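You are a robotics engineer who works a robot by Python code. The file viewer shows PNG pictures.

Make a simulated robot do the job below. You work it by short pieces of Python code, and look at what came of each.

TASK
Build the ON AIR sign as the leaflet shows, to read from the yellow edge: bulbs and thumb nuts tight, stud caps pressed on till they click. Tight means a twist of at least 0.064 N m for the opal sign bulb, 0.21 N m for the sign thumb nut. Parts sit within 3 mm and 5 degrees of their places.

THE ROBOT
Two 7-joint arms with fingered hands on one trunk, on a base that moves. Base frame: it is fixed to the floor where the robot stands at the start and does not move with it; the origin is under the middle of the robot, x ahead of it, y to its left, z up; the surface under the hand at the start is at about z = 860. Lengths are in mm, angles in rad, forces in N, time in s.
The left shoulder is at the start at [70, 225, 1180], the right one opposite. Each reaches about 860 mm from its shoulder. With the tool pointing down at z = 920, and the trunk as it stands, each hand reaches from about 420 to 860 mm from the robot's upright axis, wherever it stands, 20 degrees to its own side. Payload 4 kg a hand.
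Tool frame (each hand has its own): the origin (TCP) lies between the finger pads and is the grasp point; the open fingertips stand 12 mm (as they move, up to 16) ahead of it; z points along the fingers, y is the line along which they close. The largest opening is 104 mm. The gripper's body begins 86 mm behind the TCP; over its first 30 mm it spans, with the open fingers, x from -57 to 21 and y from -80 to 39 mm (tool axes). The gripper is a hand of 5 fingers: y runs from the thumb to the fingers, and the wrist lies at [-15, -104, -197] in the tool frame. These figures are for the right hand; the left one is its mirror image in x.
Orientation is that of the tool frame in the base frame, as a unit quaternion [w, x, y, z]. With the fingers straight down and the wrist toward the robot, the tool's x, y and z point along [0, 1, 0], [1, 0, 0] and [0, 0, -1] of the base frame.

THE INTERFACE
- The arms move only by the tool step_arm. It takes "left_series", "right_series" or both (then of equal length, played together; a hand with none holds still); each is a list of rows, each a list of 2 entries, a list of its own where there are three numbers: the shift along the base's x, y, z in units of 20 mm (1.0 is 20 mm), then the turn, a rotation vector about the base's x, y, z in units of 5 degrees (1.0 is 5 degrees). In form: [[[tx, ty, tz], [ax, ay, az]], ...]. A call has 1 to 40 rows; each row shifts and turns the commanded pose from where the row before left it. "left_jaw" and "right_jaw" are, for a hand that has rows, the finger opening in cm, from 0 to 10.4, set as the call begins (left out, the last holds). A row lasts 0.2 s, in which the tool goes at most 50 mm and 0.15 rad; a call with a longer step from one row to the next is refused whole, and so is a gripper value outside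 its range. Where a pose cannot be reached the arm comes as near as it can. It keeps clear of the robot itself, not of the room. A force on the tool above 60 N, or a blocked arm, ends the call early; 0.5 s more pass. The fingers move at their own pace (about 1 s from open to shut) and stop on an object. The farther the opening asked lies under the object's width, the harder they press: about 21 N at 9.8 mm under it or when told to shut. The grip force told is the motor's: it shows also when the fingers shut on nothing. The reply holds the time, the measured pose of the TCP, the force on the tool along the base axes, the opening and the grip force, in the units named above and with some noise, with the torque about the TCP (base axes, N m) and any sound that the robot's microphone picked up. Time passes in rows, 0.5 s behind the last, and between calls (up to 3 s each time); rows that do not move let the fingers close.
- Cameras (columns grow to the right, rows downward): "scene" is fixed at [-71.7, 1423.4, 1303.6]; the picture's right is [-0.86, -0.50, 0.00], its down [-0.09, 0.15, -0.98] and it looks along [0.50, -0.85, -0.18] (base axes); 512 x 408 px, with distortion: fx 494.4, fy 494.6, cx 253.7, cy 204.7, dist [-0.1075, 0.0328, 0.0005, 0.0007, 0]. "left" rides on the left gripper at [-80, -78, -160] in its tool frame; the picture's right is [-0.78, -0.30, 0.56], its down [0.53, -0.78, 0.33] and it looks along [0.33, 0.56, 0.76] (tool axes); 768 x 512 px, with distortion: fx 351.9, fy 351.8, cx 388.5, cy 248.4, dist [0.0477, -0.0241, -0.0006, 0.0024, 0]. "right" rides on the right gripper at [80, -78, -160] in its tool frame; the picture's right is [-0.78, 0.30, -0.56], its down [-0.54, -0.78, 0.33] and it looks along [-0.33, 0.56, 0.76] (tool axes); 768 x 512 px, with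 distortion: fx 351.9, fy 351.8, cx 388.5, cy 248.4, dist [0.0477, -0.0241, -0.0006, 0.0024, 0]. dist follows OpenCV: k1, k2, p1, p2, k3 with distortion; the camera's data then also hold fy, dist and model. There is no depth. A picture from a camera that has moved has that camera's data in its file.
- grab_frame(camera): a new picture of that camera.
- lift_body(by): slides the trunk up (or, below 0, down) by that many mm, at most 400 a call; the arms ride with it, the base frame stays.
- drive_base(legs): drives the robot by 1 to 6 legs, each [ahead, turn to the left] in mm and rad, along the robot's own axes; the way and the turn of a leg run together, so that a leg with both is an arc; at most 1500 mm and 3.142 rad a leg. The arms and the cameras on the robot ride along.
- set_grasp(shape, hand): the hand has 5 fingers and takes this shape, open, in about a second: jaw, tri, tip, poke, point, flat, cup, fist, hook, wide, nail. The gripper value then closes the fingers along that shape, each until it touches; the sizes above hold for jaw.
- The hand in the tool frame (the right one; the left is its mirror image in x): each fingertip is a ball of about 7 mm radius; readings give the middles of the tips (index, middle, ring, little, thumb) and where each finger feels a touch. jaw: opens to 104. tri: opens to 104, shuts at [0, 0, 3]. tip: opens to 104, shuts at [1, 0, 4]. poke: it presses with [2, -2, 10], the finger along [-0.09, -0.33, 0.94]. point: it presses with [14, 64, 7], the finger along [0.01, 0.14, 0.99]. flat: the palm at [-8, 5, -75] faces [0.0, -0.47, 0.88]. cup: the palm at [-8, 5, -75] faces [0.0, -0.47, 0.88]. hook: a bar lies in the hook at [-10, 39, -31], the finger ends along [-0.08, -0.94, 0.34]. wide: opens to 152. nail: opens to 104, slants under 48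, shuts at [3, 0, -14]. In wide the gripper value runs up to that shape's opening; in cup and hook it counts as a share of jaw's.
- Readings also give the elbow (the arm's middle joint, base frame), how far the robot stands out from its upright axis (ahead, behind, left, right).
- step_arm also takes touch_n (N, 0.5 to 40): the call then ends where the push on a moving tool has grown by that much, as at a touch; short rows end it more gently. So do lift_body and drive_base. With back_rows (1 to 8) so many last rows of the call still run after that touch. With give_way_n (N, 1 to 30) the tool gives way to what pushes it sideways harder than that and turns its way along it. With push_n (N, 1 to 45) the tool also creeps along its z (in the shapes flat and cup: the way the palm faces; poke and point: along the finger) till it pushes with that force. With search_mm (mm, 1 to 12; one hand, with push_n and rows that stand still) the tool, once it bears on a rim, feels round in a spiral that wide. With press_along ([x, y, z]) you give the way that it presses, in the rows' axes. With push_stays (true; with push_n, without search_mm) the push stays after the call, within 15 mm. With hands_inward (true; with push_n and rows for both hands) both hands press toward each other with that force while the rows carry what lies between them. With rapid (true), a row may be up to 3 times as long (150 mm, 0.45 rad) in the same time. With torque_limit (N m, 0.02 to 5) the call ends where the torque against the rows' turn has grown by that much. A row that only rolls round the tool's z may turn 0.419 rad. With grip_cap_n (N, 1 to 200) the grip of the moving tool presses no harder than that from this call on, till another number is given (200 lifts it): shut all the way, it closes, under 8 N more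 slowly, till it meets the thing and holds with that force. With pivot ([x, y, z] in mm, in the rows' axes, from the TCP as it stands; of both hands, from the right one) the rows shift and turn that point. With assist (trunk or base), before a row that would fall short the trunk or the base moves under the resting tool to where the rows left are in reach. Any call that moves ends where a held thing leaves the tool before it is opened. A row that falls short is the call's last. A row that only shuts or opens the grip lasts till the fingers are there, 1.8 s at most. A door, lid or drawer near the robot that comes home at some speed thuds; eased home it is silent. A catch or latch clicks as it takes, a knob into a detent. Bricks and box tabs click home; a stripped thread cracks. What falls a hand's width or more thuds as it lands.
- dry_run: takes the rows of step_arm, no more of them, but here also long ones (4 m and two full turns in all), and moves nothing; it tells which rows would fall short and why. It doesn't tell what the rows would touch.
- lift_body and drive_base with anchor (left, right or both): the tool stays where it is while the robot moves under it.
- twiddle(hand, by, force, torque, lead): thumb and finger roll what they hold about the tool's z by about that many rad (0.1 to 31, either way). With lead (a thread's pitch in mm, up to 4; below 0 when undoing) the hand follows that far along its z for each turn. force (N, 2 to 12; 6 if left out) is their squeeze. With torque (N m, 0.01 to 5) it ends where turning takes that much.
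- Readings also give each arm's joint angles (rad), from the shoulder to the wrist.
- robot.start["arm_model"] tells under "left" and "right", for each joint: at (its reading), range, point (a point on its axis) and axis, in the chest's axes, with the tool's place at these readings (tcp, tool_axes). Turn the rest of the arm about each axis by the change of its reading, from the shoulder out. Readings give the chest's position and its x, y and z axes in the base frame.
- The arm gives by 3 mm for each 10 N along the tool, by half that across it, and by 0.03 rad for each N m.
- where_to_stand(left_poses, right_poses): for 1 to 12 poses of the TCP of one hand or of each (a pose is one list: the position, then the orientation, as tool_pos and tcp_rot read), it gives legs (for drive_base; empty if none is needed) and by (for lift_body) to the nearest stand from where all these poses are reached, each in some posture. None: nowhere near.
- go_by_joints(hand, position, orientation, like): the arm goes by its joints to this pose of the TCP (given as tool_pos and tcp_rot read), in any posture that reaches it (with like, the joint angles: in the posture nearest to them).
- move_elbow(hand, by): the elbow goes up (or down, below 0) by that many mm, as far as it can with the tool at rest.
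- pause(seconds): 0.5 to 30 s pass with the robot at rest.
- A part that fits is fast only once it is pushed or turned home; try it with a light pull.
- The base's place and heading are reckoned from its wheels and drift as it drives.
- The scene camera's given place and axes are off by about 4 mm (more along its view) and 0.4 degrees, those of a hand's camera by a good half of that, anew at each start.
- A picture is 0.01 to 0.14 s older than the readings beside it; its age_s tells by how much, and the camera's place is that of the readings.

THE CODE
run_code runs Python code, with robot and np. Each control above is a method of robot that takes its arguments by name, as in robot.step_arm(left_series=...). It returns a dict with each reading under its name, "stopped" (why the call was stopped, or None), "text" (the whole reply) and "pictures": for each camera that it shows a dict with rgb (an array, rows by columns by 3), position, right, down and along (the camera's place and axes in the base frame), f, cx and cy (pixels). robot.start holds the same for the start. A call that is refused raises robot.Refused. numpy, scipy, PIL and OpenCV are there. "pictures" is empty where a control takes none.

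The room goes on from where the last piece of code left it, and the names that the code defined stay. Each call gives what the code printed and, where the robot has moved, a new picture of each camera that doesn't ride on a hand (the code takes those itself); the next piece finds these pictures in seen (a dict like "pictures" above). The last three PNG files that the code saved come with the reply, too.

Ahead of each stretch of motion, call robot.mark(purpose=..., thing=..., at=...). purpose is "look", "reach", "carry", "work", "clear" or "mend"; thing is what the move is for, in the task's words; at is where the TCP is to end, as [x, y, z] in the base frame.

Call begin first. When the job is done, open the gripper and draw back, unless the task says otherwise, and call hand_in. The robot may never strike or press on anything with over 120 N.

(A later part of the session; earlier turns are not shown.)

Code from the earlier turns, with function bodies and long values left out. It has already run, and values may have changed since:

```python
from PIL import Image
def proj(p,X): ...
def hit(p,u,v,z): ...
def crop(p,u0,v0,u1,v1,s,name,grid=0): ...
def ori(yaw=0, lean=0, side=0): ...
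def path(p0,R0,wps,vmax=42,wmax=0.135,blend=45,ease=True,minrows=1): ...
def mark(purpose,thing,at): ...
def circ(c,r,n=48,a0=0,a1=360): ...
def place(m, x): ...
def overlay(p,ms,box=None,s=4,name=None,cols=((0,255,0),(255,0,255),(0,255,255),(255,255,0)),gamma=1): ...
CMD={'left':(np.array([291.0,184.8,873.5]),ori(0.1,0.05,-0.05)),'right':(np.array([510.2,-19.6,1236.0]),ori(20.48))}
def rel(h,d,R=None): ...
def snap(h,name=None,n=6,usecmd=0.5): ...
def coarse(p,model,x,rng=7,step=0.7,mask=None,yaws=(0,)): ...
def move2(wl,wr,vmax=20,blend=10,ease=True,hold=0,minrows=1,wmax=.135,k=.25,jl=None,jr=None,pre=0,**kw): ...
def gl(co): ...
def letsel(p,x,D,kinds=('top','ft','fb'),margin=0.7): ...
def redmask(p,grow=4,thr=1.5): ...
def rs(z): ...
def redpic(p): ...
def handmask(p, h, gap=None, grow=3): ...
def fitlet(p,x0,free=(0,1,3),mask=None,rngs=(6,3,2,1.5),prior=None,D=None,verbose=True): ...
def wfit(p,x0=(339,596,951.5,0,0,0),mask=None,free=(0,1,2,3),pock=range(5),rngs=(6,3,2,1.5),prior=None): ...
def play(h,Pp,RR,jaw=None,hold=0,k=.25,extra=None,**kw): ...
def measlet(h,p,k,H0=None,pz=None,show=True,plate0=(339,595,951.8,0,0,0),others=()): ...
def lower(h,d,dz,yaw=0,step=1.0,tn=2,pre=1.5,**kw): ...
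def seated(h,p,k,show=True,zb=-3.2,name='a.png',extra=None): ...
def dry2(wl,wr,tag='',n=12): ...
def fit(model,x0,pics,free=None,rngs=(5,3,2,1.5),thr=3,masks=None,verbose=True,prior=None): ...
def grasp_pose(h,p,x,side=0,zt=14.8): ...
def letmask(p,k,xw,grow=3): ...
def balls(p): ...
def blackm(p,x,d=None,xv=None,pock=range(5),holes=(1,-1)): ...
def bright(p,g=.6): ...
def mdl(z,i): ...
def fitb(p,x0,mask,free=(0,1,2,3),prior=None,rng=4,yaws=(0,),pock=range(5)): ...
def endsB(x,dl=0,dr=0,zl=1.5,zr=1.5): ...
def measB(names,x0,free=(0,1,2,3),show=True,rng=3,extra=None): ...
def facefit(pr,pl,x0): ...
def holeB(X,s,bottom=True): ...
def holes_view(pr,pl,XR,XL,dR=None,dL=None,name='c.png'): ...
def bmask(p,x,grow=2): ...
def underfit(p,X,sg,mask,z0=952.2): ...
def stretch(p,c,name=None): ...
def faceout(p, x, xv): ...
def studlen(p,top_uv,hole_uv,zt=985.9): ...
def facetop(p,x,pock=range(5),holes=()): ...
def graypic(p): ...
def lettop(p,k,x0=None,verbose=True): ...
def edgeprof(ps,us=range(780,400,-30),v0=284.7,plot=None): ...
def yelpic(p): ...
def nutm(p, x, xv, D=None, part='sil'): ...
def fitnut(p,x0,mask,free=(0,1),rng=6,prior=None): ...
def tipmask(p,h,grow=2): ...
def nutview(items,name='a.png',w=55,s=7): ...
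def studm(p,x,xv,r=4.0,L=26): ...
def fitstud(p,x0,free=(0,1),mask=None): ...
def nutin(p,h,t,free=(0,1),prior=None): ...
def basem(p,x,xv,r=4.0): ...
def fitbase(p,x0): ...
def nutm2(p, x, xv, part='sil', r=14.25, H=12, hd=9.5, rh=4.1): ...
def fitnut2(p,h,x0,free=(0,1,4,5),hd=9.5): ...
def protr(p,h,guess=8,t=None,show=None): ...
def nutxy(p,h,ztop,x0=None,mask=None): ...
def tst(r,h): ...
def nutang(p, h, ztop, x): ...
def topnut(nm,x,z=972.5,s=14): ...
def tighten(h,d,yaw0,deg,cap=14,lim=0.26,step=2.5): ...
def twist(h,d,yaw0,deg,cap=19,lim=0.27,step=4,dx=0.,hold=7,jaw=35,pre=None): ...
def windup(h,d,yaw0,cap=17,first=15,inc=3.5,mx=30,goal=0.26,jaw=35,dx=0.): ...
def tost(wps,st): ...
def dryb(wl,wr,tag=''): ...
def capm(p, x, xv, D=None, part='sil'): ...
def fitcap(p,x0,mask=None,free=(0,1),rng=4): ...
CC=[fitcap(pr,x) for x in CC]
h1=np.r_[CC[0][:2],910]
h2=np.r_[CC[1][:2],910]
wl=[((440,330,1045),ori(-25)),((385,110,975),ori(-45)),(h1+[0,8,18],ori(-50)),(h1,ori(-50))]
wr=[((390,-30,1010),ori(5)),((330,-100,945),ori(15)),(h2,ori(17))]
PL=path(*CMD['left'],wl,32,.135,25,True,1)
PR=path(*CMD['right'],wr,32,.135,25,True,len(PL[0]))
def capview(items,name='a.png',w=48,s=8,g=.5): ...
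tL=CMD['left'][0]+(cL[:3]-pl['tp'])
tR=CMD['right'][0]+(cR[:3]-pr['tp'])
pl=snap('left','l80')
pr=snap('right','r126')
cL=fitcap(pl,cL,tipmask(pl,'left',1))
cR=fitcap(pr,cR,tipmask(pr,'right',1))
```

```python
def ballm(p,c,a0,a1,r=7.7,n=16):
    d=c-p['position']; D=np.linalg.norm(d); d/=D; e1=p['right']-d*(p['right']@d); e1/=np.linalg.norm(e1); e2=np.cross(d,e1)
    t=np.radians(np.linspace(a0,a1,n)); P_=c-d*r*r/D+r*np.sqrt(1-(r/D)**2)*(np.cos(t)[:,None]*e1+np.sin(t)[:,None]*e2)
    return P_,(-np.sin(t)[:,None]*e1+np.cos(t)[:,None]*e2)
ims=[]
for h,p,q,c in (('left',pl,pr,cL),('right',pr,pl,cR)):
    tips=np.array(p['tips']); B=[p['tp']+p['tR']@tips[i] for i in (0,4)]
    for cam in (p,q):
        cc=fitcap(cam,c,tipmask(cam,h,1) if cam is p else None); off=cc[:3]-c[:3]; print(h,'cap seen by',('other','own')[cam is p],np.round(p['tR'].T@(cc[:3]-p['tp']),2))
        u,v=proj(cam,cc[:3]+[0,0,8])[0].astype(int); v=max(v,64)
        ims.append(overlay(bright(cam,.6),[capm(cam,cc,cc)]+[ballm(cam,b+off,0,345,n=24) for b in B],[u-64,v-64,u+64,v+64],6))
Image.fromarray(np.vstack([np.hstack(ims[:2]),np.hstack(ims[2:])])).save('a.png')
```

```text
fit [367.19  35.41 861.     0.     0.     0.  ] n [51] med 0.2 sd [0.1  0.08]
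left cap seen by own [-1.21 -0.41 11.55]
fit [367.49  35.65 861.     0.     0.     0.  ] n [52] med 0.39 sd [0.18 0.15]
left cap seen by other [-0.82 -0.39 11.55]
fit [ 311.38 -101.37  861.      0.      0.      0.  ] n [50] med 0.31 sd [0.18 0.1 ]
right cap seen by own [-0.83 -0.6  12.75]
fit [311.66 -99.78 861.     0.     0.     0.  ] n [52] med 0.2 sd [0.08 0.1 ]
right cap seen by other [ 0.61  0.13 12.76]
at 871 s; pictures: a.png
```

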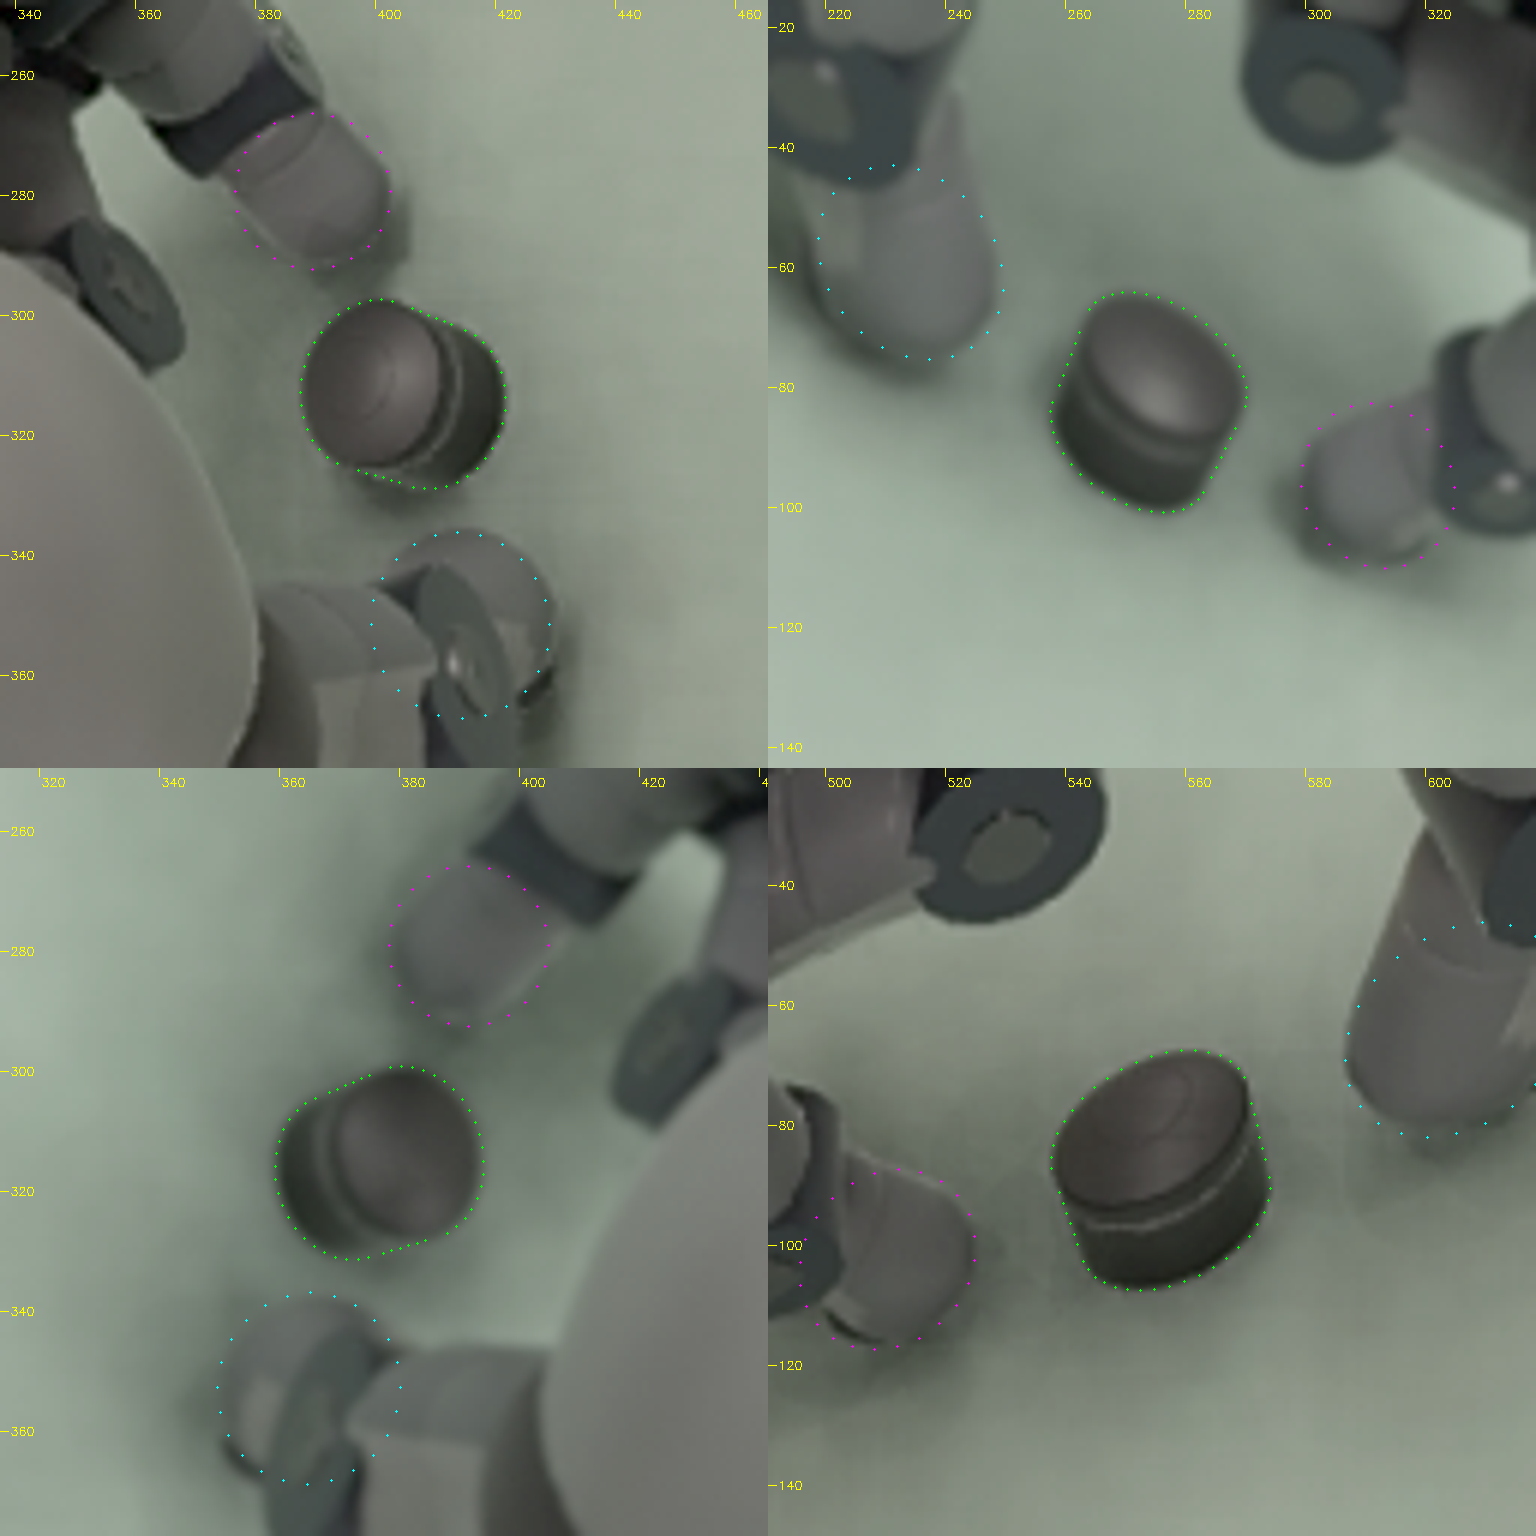

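```python
r=move2([rel('left',CMD['left'][1]@np.array([-1.0,-.3,0]))],[rel('right',CMD['right'][1]@np.array([-.6,-.3,0.4]))],jl=0,jr=0,grip_cap_n=6,hold=6,k=0)
pl=snap('left','l81'); pr=snap('right','r127'); print(pl['tp'],pr['tp'],pl['tips'],pr['tips'])
cL=fitcap(pl,cL,tipmask(pl,'left',1),rng=3); cR=fitcap(pr,cR,tipmask(pr,'right',1),rng=3)
capview([(pl,cL),(pr,cR)])
Image.fromarray(np.hstack([crop(bright(pl,.6),500,30,620,150,6,None,20),crop(bright(pr,.6),215,30,335,150,6,None,20)])).save('b.png')
```

```text
left_touch: [[0.0, 6.7, 4.0], -, -, -, [0.6, -9.6, 3.2]]
   right_touch: [[0.4, 8.6, 4.1], -, -, -, [0.5, -7.3, 4.7]]
left W [365.8  35.2 873. ] [-49.79  -0.01   0.19] cmd [366.9  36.1 873. ] [-49.95  -0.03   0.09] F [0.  0.  0.1] T [ 0.012  0.026 -0.01 ] gap 10.2 grip 6.0 elbow [ 264.  431. 1060.] t 872.6
right W [ 311.3 -101.4  872.7] [17.18  0.14  0.13] cmd [ 311.6 -100.8  873.1] [17.1   0.11  0.04] F [ 0.6 -0.4  0.5] T [ 0.007 -0.019  0.   ] gap 8.7 grip 5.8 elbow [  -5. -346. 1159.] t 872.6
[365.76685689  35.18455483 873.04911827] [ 311.32127902 -101.37467162  872.71505564] [[-0.8, 12.3, 3.5], [9.5, -3.1, -54.5], [24.9, -6.5, -61.6], [36.0, -7.0, -67.6], [0.0, -14.2, 3.3]] [[0.8, 12.5, 5.2], [-9.0, -2.4, -53.2], [-24.6, -5.9, -61.3], [-36.4, -7.6, -67.6], [0.0, -12.7, 3.7]]
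fit [365.98  36.36 861.     0.     0.     0.  ] n [23] med 0.11 sd [0.14 0.14]
fit [ 310.75 -100.8   861.      0.      0.      0.  ] n [24] med 0.34 sd [0.22 0.11]
cap in tool [ 0.88 -0.76 12.05]
cap in tool [ 0.69 -0.4  11.72]
at 873 s; pictures: scene, a.png, b.png
```

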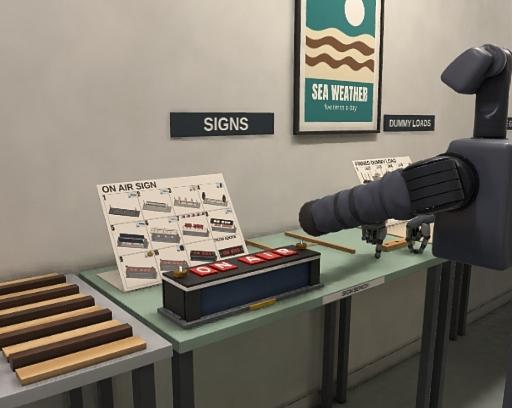

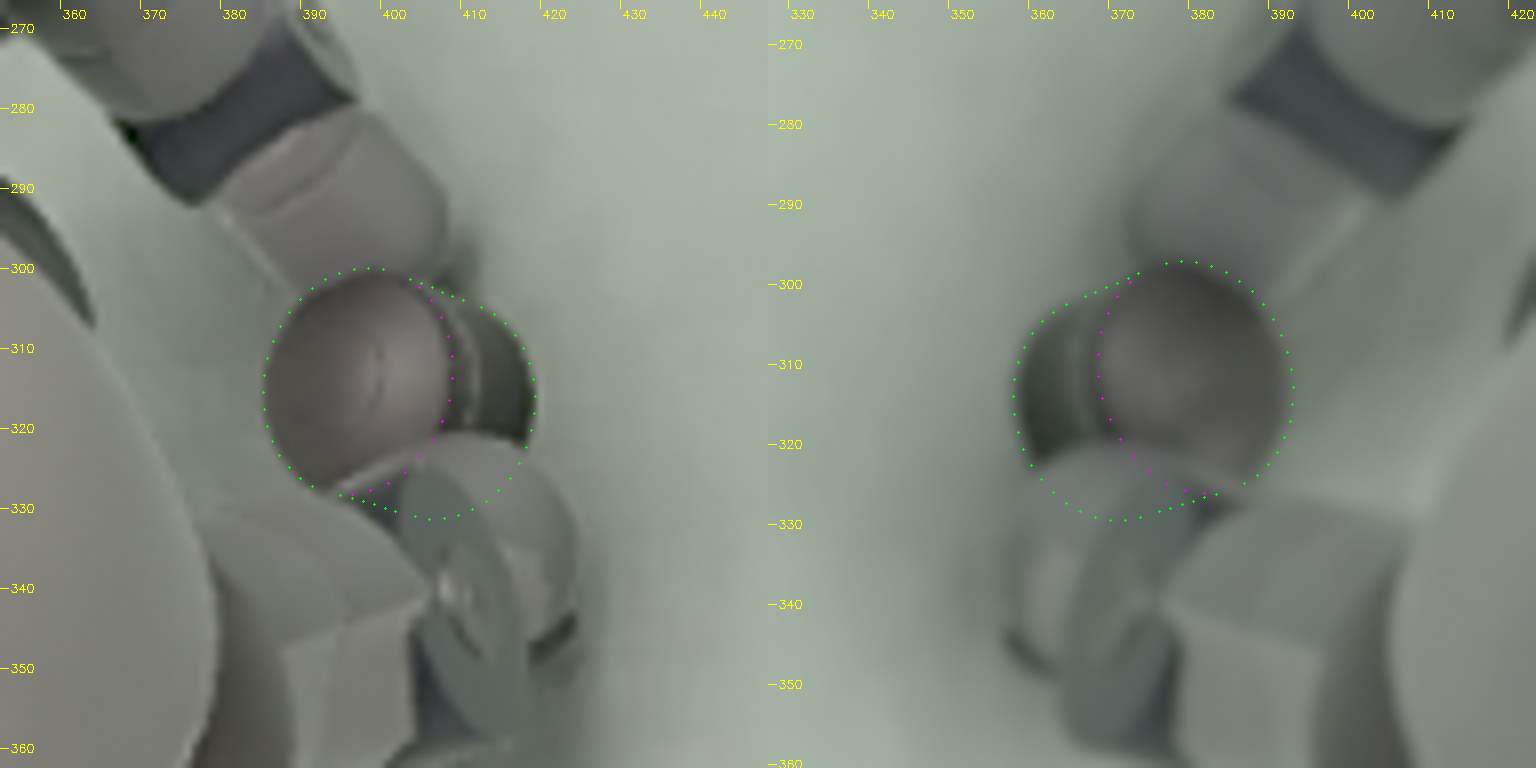

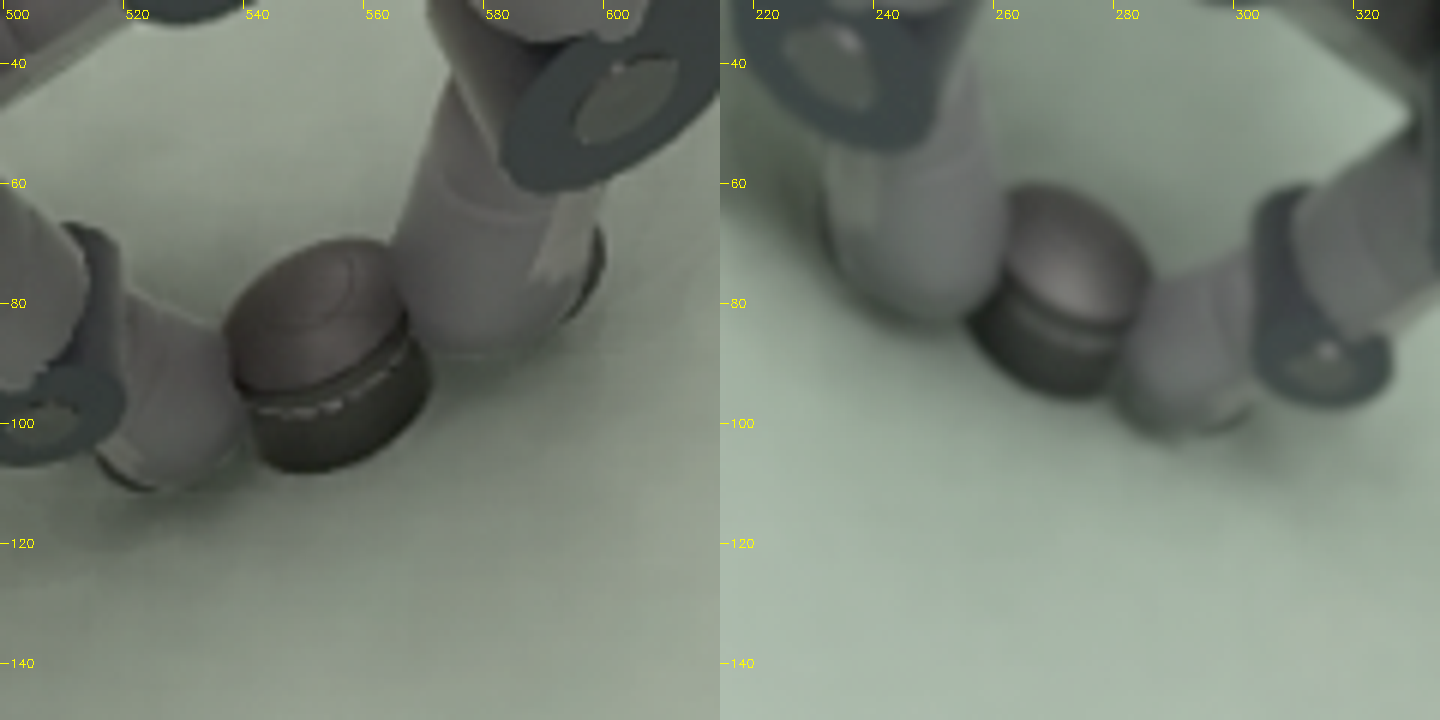

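```python
cl,cr=CMD['left'][0],CMD['right'][0]
wl=[(cl+[0,4,40],ori(-50)),((385,140,985),ori(-42)),((400,330,1040),ori(-18)),((375,620,1045),ori(12)),((337.5,781.5,1030),ori(25))]
wr=[(cr+[0,0,35],ori(17)),((375,-50,975),ori(14)),((420,90,1025),ori(12)),((400,270,1042),ori(17)),((337,411.5,1030),ori(22))]
dry2(wl,wr); dryb(wl+[((337.5,781.5,985),ori(25))],wr+[((337,411.5,985),ori(22))])
PL=path(*CMD['left'],wl,32,.135,25,True,1); PR=path(*CMD['right'],wr,32,.135,25,True,len(PL[0]))
dc=[round(np.linalg.norm((a+A@[-80,-78,-160])-(b+B@[80,-78,-160]))) for a,A,b,B in zip(*PL,*PR)]; print(dc)
print([round(np.linalg.norm(a-b)) for a,b in zip(PL[0],PR[0])])
```

```text
38 every row is in reach
 every row is in reach
[102, 104, 111, 117, 124, 131, 136, 137, 138, 139, 141, 142, 145, 147, 149, 152, 156, 159, 164, 168, 174, 183, 191, 200, 210, 219, 226, 229]
[149, 152, 162, 173, 185, 198, 209, 218, 226, 234, 243, 252, 260, 267, 275, 282, 289, 297, 304, 312, 319, 328, 336, 345, 353, 362, 367, 370]
at 873 s; pictures: scene
```

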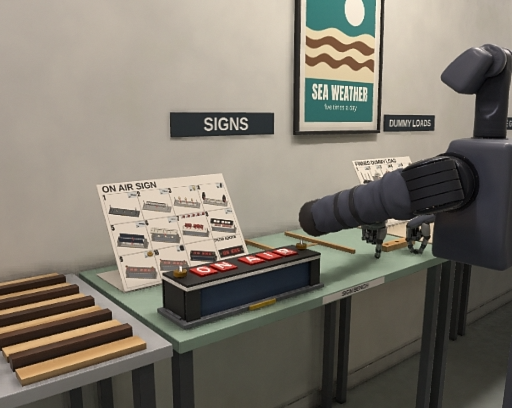

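```python
mark('carry','stud caps',(337,411.5,1030))
r=move2(wl,wr,vmax=32,blend=25)
pl=snap('left','l82'); pr=snap('right','r128'); print(pl['tp'],pr['tp'],pl['tips'],pr['tips'])
a=crop(bright(pl,.6),365,265,485,375,6.5,None,10); b=crop(bright(pr,.6),295,265,415,375,6.5,None,10)
Image.fromarray(np.hstack([a,b])).save('a.png')
ps=snap('scene'); a=crop(ps,160,230,200,285,18,None); b=crop(ps,280,205,320,260,18,None); Image.fromarray(np.hstack([a,b])).save('c.png')
```

```text
left_touch: [[0.3, 7.0, 3.1], -, -, -, [0.4, -8.5, 3.3]]
   right_touch: [[0.8, 7.7, 4.4], -, -, -, [0.6, -7.9, 3.7]]
left W [ 337.8  781.1 1029.8] [25.13  0.05  0.1 ] cmd [ 337.6  781.4 1030. ] [25.03  0.01  0.02] F [ 0.1  0.1 -0.2] T [-0.026  0.012  0.03 ] gap 10.1 grip 5.6 elbow [ -70.  764. 1184.] t 879.6
right W [ 336.   410.  1030.2] [21.91 -0.2   0.24] cmd [ 337.   411.2 1030. ] [21.98 -0.05  0.06] F [0.2 0.2 0.1] T [0.032 0.001 0.02 ] gap 9.0 grip 6.3 elbow [ 295.   50. 1260.] t 879.6
[ 337.82177963  781.13153901 1029.8093868 ] [ 335.98337157  410.02389762 1030.19482456] [[-0.8, 12.3, 3.5], [9.1, -2.1, -60.2], [24.1, -4.9, -65.0], [37.5, -6.4, -69.6], [0.0, -14.2, 3.3]] [[1.3, 12.9, 4.3], [-9.0, -2.5, -59.1], [-25.7, -5.4, -66.1], [-36.9, -5.1, -69.9], [0.6, -12.4, 2.7]]
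at 880 s; pictures: scene, a.png, c.png
```

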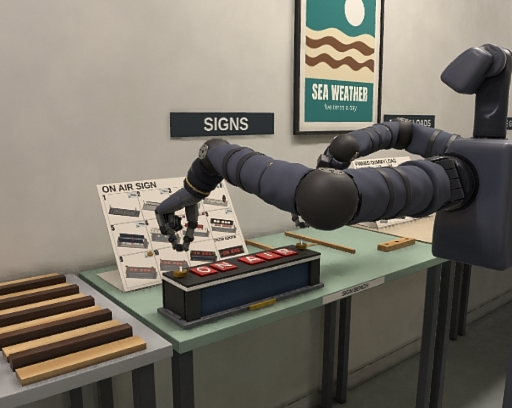

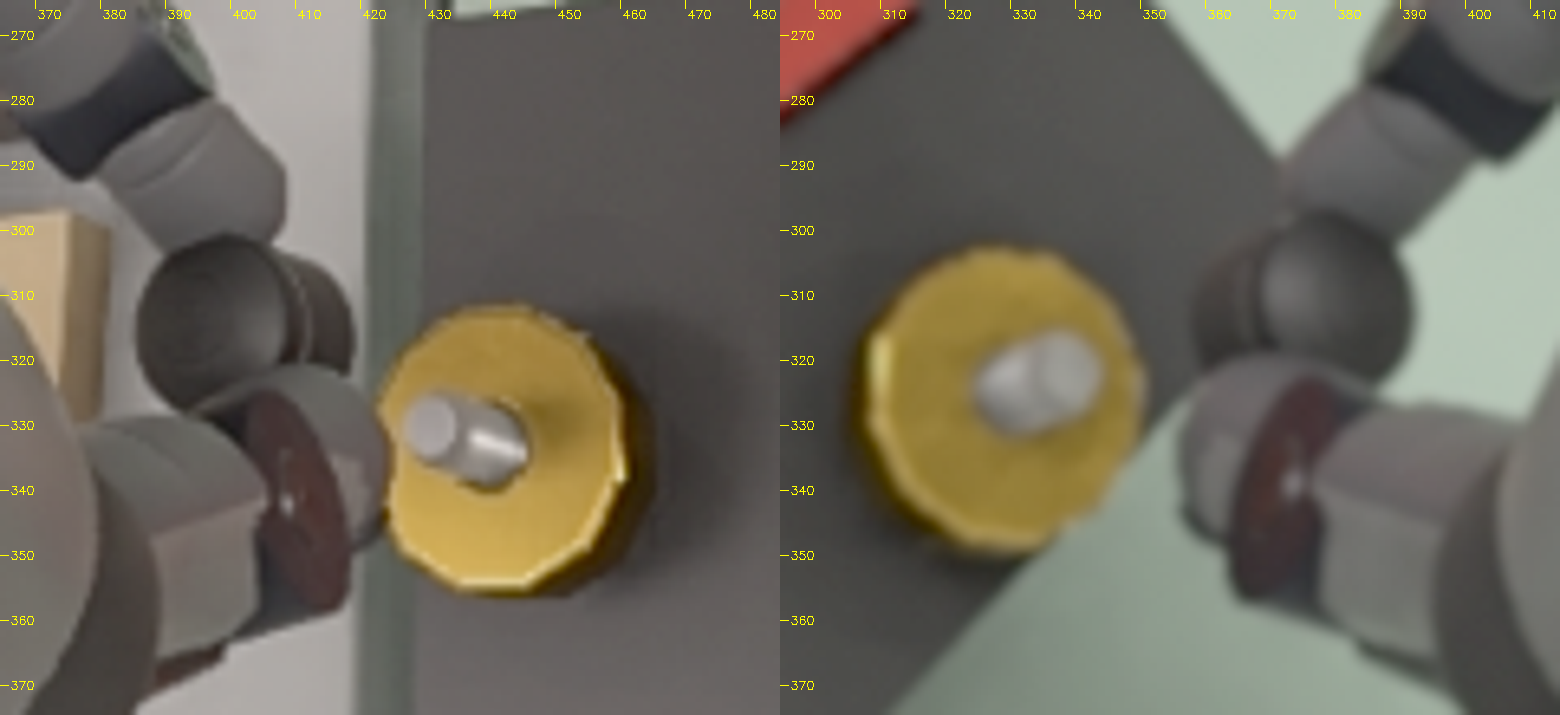

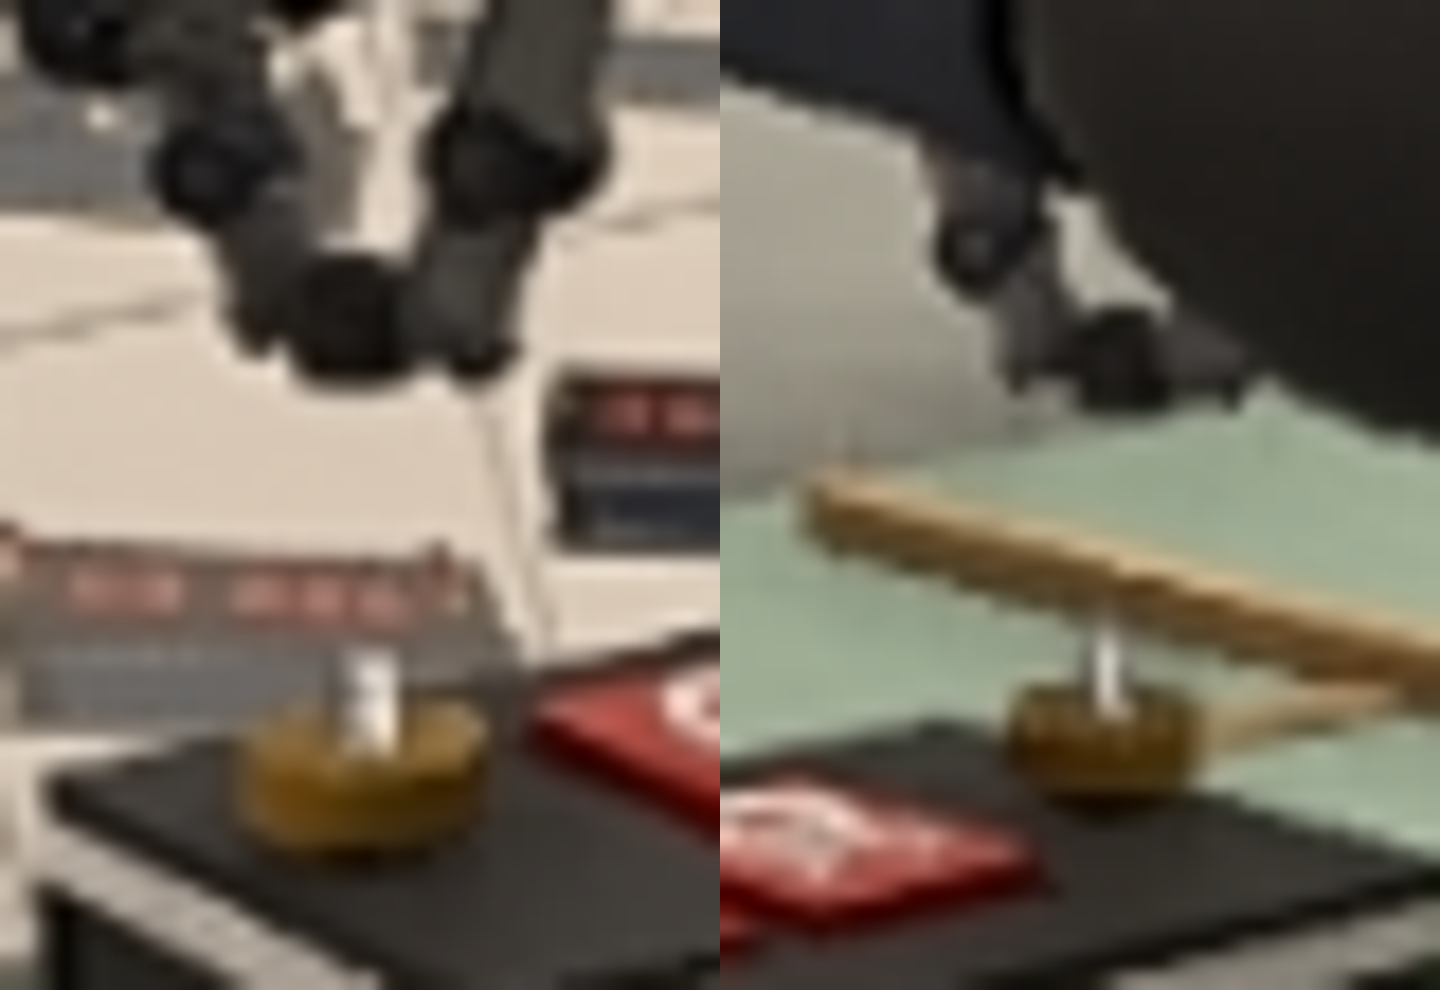

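```python
def capin(p,h,t):
    x0=np.r_[p['tp']+p['tR']@np.array(t),0,0,0]; b=bright(p); m=tipmask(p,h,0)
    return fit(lambda x,i:capm(b,x,x0,part=('sil','rim')[i]),x0,[b,b],free=(0,1),rngs=(2.5,1.5,1.5),masks=[m,m])
def nuttop(p,c,z):
    # centre of the nut's top face from the stud's foot and the far outline
    q=yelpic(p); x0=np.r_[c[:2],z,0,0,0]; C=p['position']-x0[:3]; a=np.degrees(np.arctan2(C[1],C[0]))
    return fit(lambda x,i:place(circ((0,0,0),x[3],40,a+75,a+285),np.r_[x[:3],0,0,0]),np.r_[x0[:3],14.5],[q],free=(0,1,3),rngs=(3,2,1.5),masks=[tipmask(p,'left' if c[1]>600 else 'right',1)])
def fitstud2(p,x0):
    x0=np.r_[x0[:3],0,0,0]; q=yelpic(p)
    return fit(lambda x,i:studm(q,x,x0,L=12),x0,[q],free=(0,1),rngs=(2.5,2,1.5),thr=4)
cLh=capin(pl,'left',(.9,-.8,12.05)); cRh=capin(pr,'right',(.7,-.4,11.9))
sL=fitstud2(pl,hit(pl,431,331,986)); sR=fitstud2(pr,hit(pr,339.3,322,986))
print('tops by eye',hit(pl,430.8,330.8,986),hit(pr,339.3,322,986),' nut centres by eye',hit(pl,440.7,333.8,972),hit(pr,329.3,325.5,972))
ims=[]
for p,c,s_,box in((pl,cLh,sL,[375,290,470,360]),(pr,cRh,sR,[305,285,400,355])):
    print('cap in tool',p['tR'].T@(c[:3]-p['tp']),'stud-cap',s_[:3]-c[:3])
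    ims.append(overlay(bright(p,.6),[capm(p,c,c),capm(p,c,c,part='rim'),studm(p,s_,s_,L=12),place(circ((0,0,-14),14.6,36),s_)],box,8))
Image.fromarray(np.hstack(ims)).save('a.png')
```

```text
fit [ 336.73  781.78 1017.76    0.      0.      0.  ] n [26, 8] med 0.23 sd [0.15 0.15]
fit [ 335.17  410.51 1018.3     0.      0.      0.  ] n [26, 9] med 0.4 sd [0.21 0.14]
fit [334.55 782.49 986.     0.     0.     0.  ] n [44] med 0.35 sd [0.13 0.19]
fit [333.92 414.37 986.     0.     0.     0.  ] n [44] med 0.15 sd [0.12 0.09]
tops by eye [334.16589329 783.47958393 986.        ] [334.26310452 413.97782061 986.        ]  nut centres by eye [334.29061768 783.38822299 972.        ] [334.0656805  414.29433722 972.        ]
cap in tool [ 1.03197105 -0.72491427 12.05029517] stud-cap [ -2.18288624   0.70673748 -31.76018919]
cap in tool [ 0.70559287 -0.53332445 11.90049356] stud-cap [ -1.24531309   3.86305362 -32.29933434]
at 880 s; pictures: a.png
```

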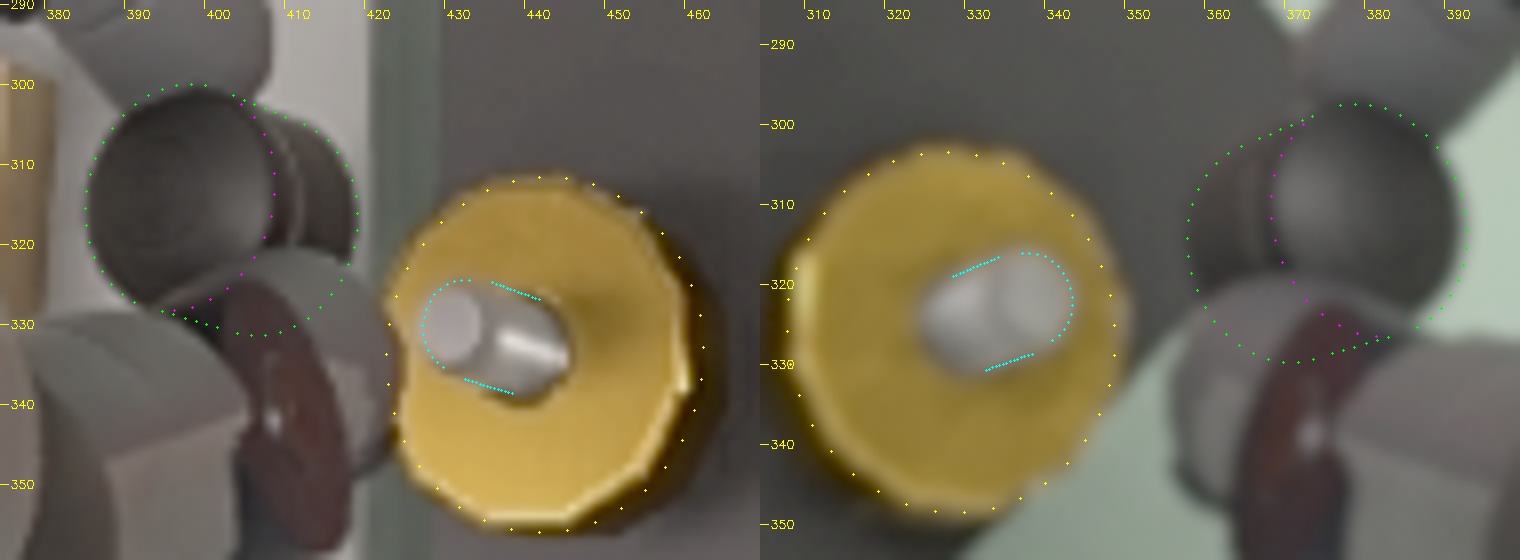

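```python
tl=CMD['left'][0]+[-2.4,1.5,-27]; tr=CMD['right'][0]+[-1.07,3.7,-27.3]
mark('carry','stud caps',tr)
r=move2([(tl+[0,0,12],None),(tl,None)],[(tr+[0,0,12],None),(tr,None)],vmax=8,blend=5,k=0,hold=1)
pl=snap('left','l83'); pr=snap('right','r129'); print(pl['tp'],pr['tp'])
cLh=capin(pl,'left',(1,-.7,12.05)); cRh=capin(pr,'right',(.7,-.5,11.9))
ims=[]
for p,c,box in((pl,cLh,[375,280,470,360]),(pr,cRh,[315,280,410,360])):
    print('cap in tool',p['tR'].T@(c[:3]-p['tp']))
    s_=np.r_[c[:2],986,0,0,0]
    ims.append(overlay(bright(p,.6),[capm(p,c,c),place(circ((0,0,-14),4.1,20),s_),place(circ((0,0,-14),14.6,48),s_)],box,8))
Image.fromarray(np.hstack(ims)).save('a.png')
ps=snap('scene'); a=crop(ps,165,245,197,285,20,None); b=crop(ps,285,220,317,260,20,None); Image.fromarray(np.hstack([a,b])).save('c.png')
```

```text
left_touch: [[-0.6, 6.7, 4.0], -, -, -, [0.0, -7.7, 2.7]]
   right_touch: [[-0.6, 6.8, 4.0], -, -, -, [-0.8, -9.3, 2.3]]
left W [ 334.2  781.2 1003.1] [24.99 -0.03  0.02] cmd [ 335.2  782.9 1003. ] [25.03  0.01  0.02] F [-0.8  0.1  0.7] T [-0.011  0.028  0.   ] gap 10.1 grip 5.9 elbow [ -75.  762. 1186.] t 881.2
right W [ 334.8  412.8 1004.1] [22.02 -0.37  0.15] cmd [ 336.   414.9 1002.7] [21.98 -0.05  0.06] F [0.2 0.2 0.1] T [-0.004  0.009  0.   ] gap 10.5 grip 5.7 elbow [ 300.   57. 1228.] t 881.2
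[ 334.24741059  781.19558126 1003.08784578] [ 334.83502844  412.77834243 1004.09847246]
fit [333.13 781.83 991.04   0.     0.     0.  ] n [26, 8] med 0.22 sd [0.17 0.13]
fit [333.95 412.53 992.2    0.     0.     0.  ] n [22, 7] med 0.4 sd [0.2  0.13]
cap in tool [ 1.04228602 -0.74176663 12.05004133]
cap in tool [ 0.07219813 -0.84122902 11.90056657]
at 881 s; pictures: scene, a.png, c.png
```

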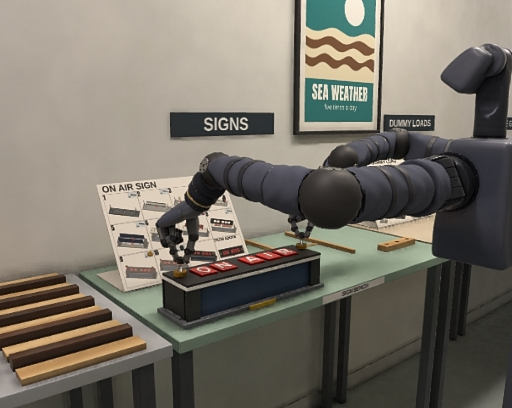

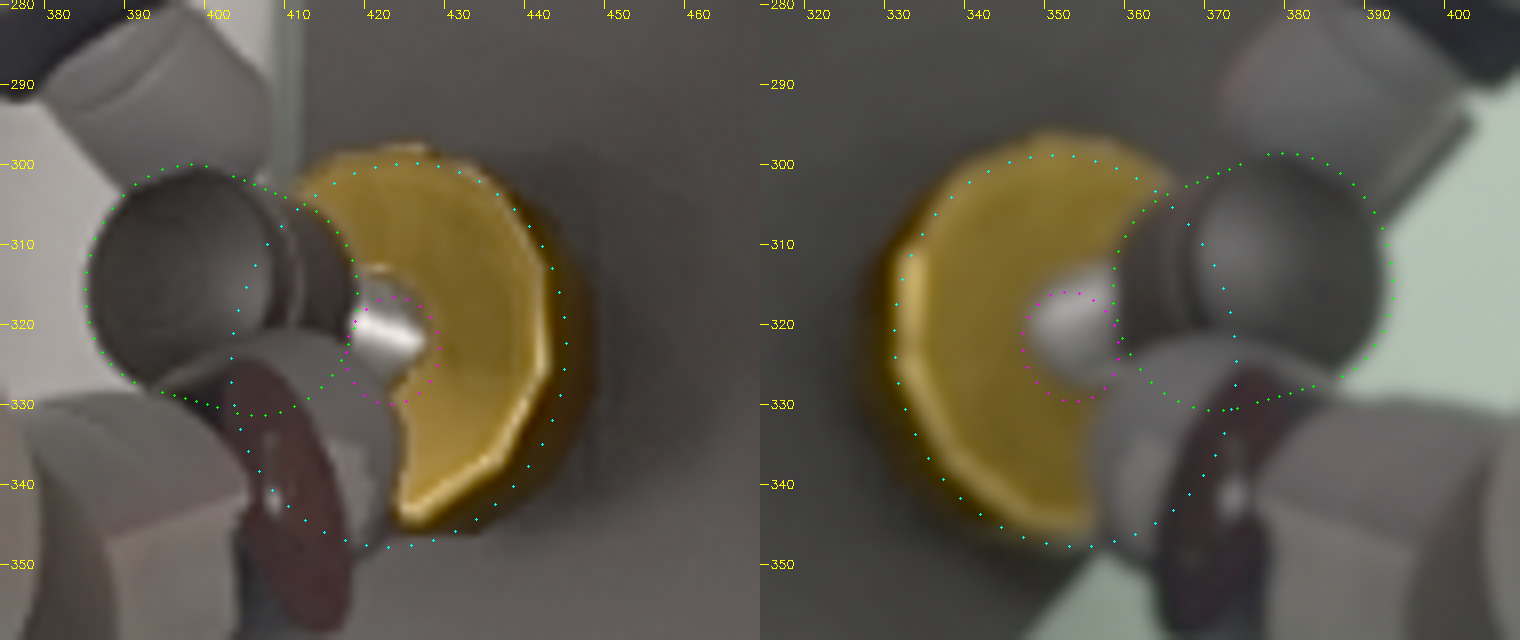

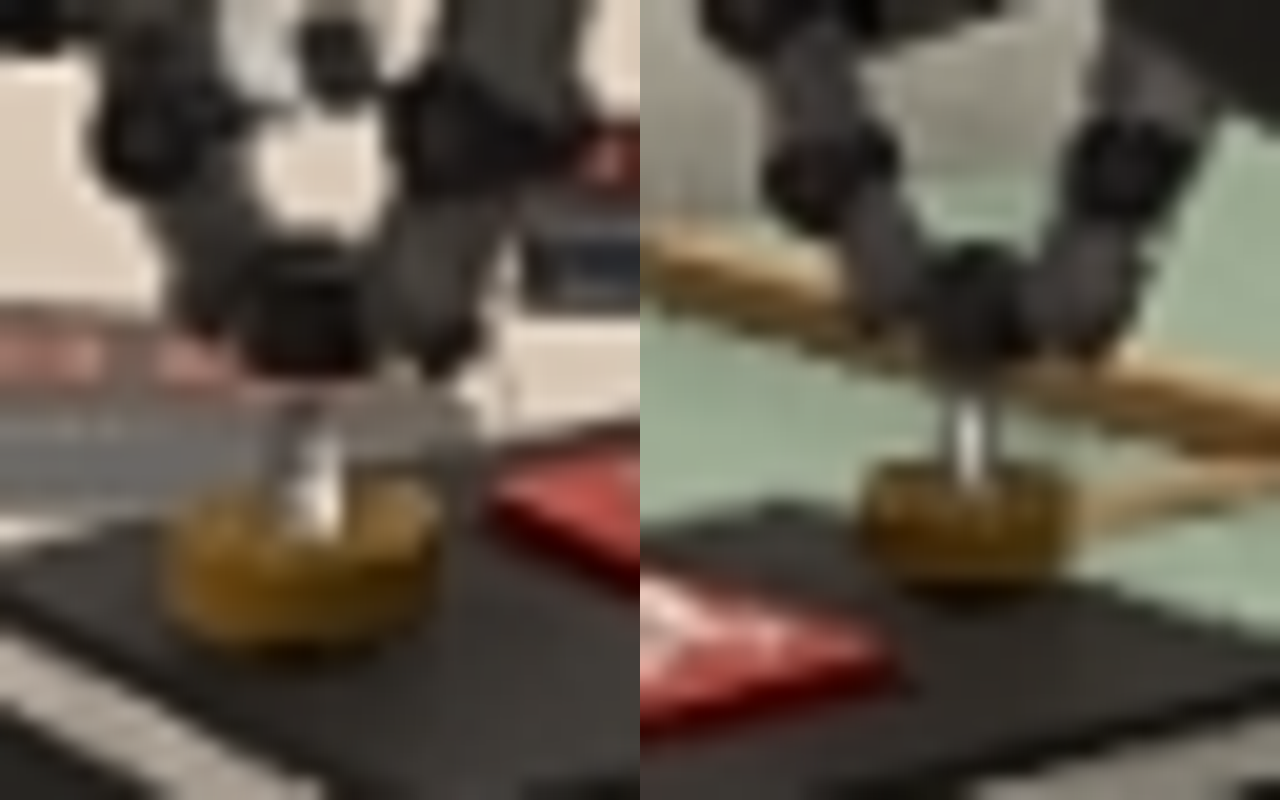

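```python
for p,c,d in((pl,cLh,(-1.8,-2.0)),(pr,cRh,(0.,-2.3))):
    uv=proj(p,np.r_[c[:2],972])[0]; print(hit(p,uv[0]+d[0],uv[1]+d[1],972)[:2]-c[:2], 'view dir',(c[:2]-p['position'][:2])/np.linalg.norm(c[:2]-p['position'][:2]))
    x=nuttop(p,c,972); print(x[:2]-c[:2])
```

```text
[1.27816585 1.29421968] view dir [0.32215791 0.94668595]
fit [335.31 782.69 972.    14.45] n [21] med 0.39 sd [0.66 0.44 0.6 ]
[2.18093774 0.85788493]
[0.96326445 0.99067918] view dir [ 0.91453755 -0.40450102]
fit [334.26 413.96 972.    15.14] n [22] med 0.16 sd [0.21 0.18 0.12]
[0.31239362 1.42799521]
at 881 s; pictures: none, as the robot has not moved
```

```python
mark('carry','stud cap',CMD['left'][0]+[1.2,1.1,-12])
r=lower('left',(1.2,1.05),17,step=1.2,tn=2.5,pre=1.0,k=0)
mark('carry','stud cap',CMD['right'][0]+[.3,.9,-12])
r=lower('right',(0.35,0.9),17,step=1.2,tn=2.5,pre=1.0,k=0)
def capcheck(nl,nr):
    global pl,pr,ps,cLh,cRh
    pl=snap('left',nl); pr=snap('right',nr); print(pl['tp'],pr['tp'])
    a=crop(bright(pl,.6),370,275,460,360,8.5,None,10); b=crop(bright(pr,.6),320,275,410,360,8.5,None,10); Image.fromarray(np.hstack([a,b])).save('a.png')
    ps=snap('scene'); a=crop(bright(ps,.7),165,245,197,285,20,None); b=crop(bright(ps,.7),285,220,317,260,20,None); Image.fromarray(np.hstack([a,b])).save('c.png')
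capcheck('l84','r130')
```

```text
left_touch: [[-1.1, 6.8, 4.2], -, -, -, [1.1, -8.5, 2.4]]
   right_touch: [[-0.4, 6.7, 4.1], -, -, -, [-0.5, -9.8, 3.3]]
   stopped in row 16 (left hand): the force on the tool changed by as much as was asked; the commanded pose now lies on the row's line, as far along as the tool got
left W [337.  782.6 989.5] [25.12  0.09  0.06] cmd [336.4 784.  989.4] [25.03  0.01  0.02] F [0.  0.4 1.5] T [ 0.007 -0.019  0.06 ] gap 13.0 grip 4.0 elbow [ -75.  761. 1187.] t 884.9
   left_touch: [[0.2, 7.9, 3.9], -, -, -, [0.9, -7.4, 2.8]]
   right_touch: [[-0.7, 6.9, 3.7], -, -, -, [-0.1, -8.2, 2.9]]
   stopped in row 15 (right hand): the force on the tool changed by as much as was asked; the commanded pose now lies on the row's line, as far along as the tool got
right W [335.6 415.5 991.4] [21.9  -0.13  0.26] cmd [336.3 415.8 991.1] [21.98 -0.05  0.06] F [-0.  -0.5  0.7] T [0.006 0.013 0.01 ] gap 10.4 grip 5.3 elbow [ 306.   57. 1209.] t 888.5
[336.71313793 782.4389386  989.91529357] [335.62069626 415.49483054 991.3563838 ]
at 888 s; pictures: scene, a.png, c.png
```

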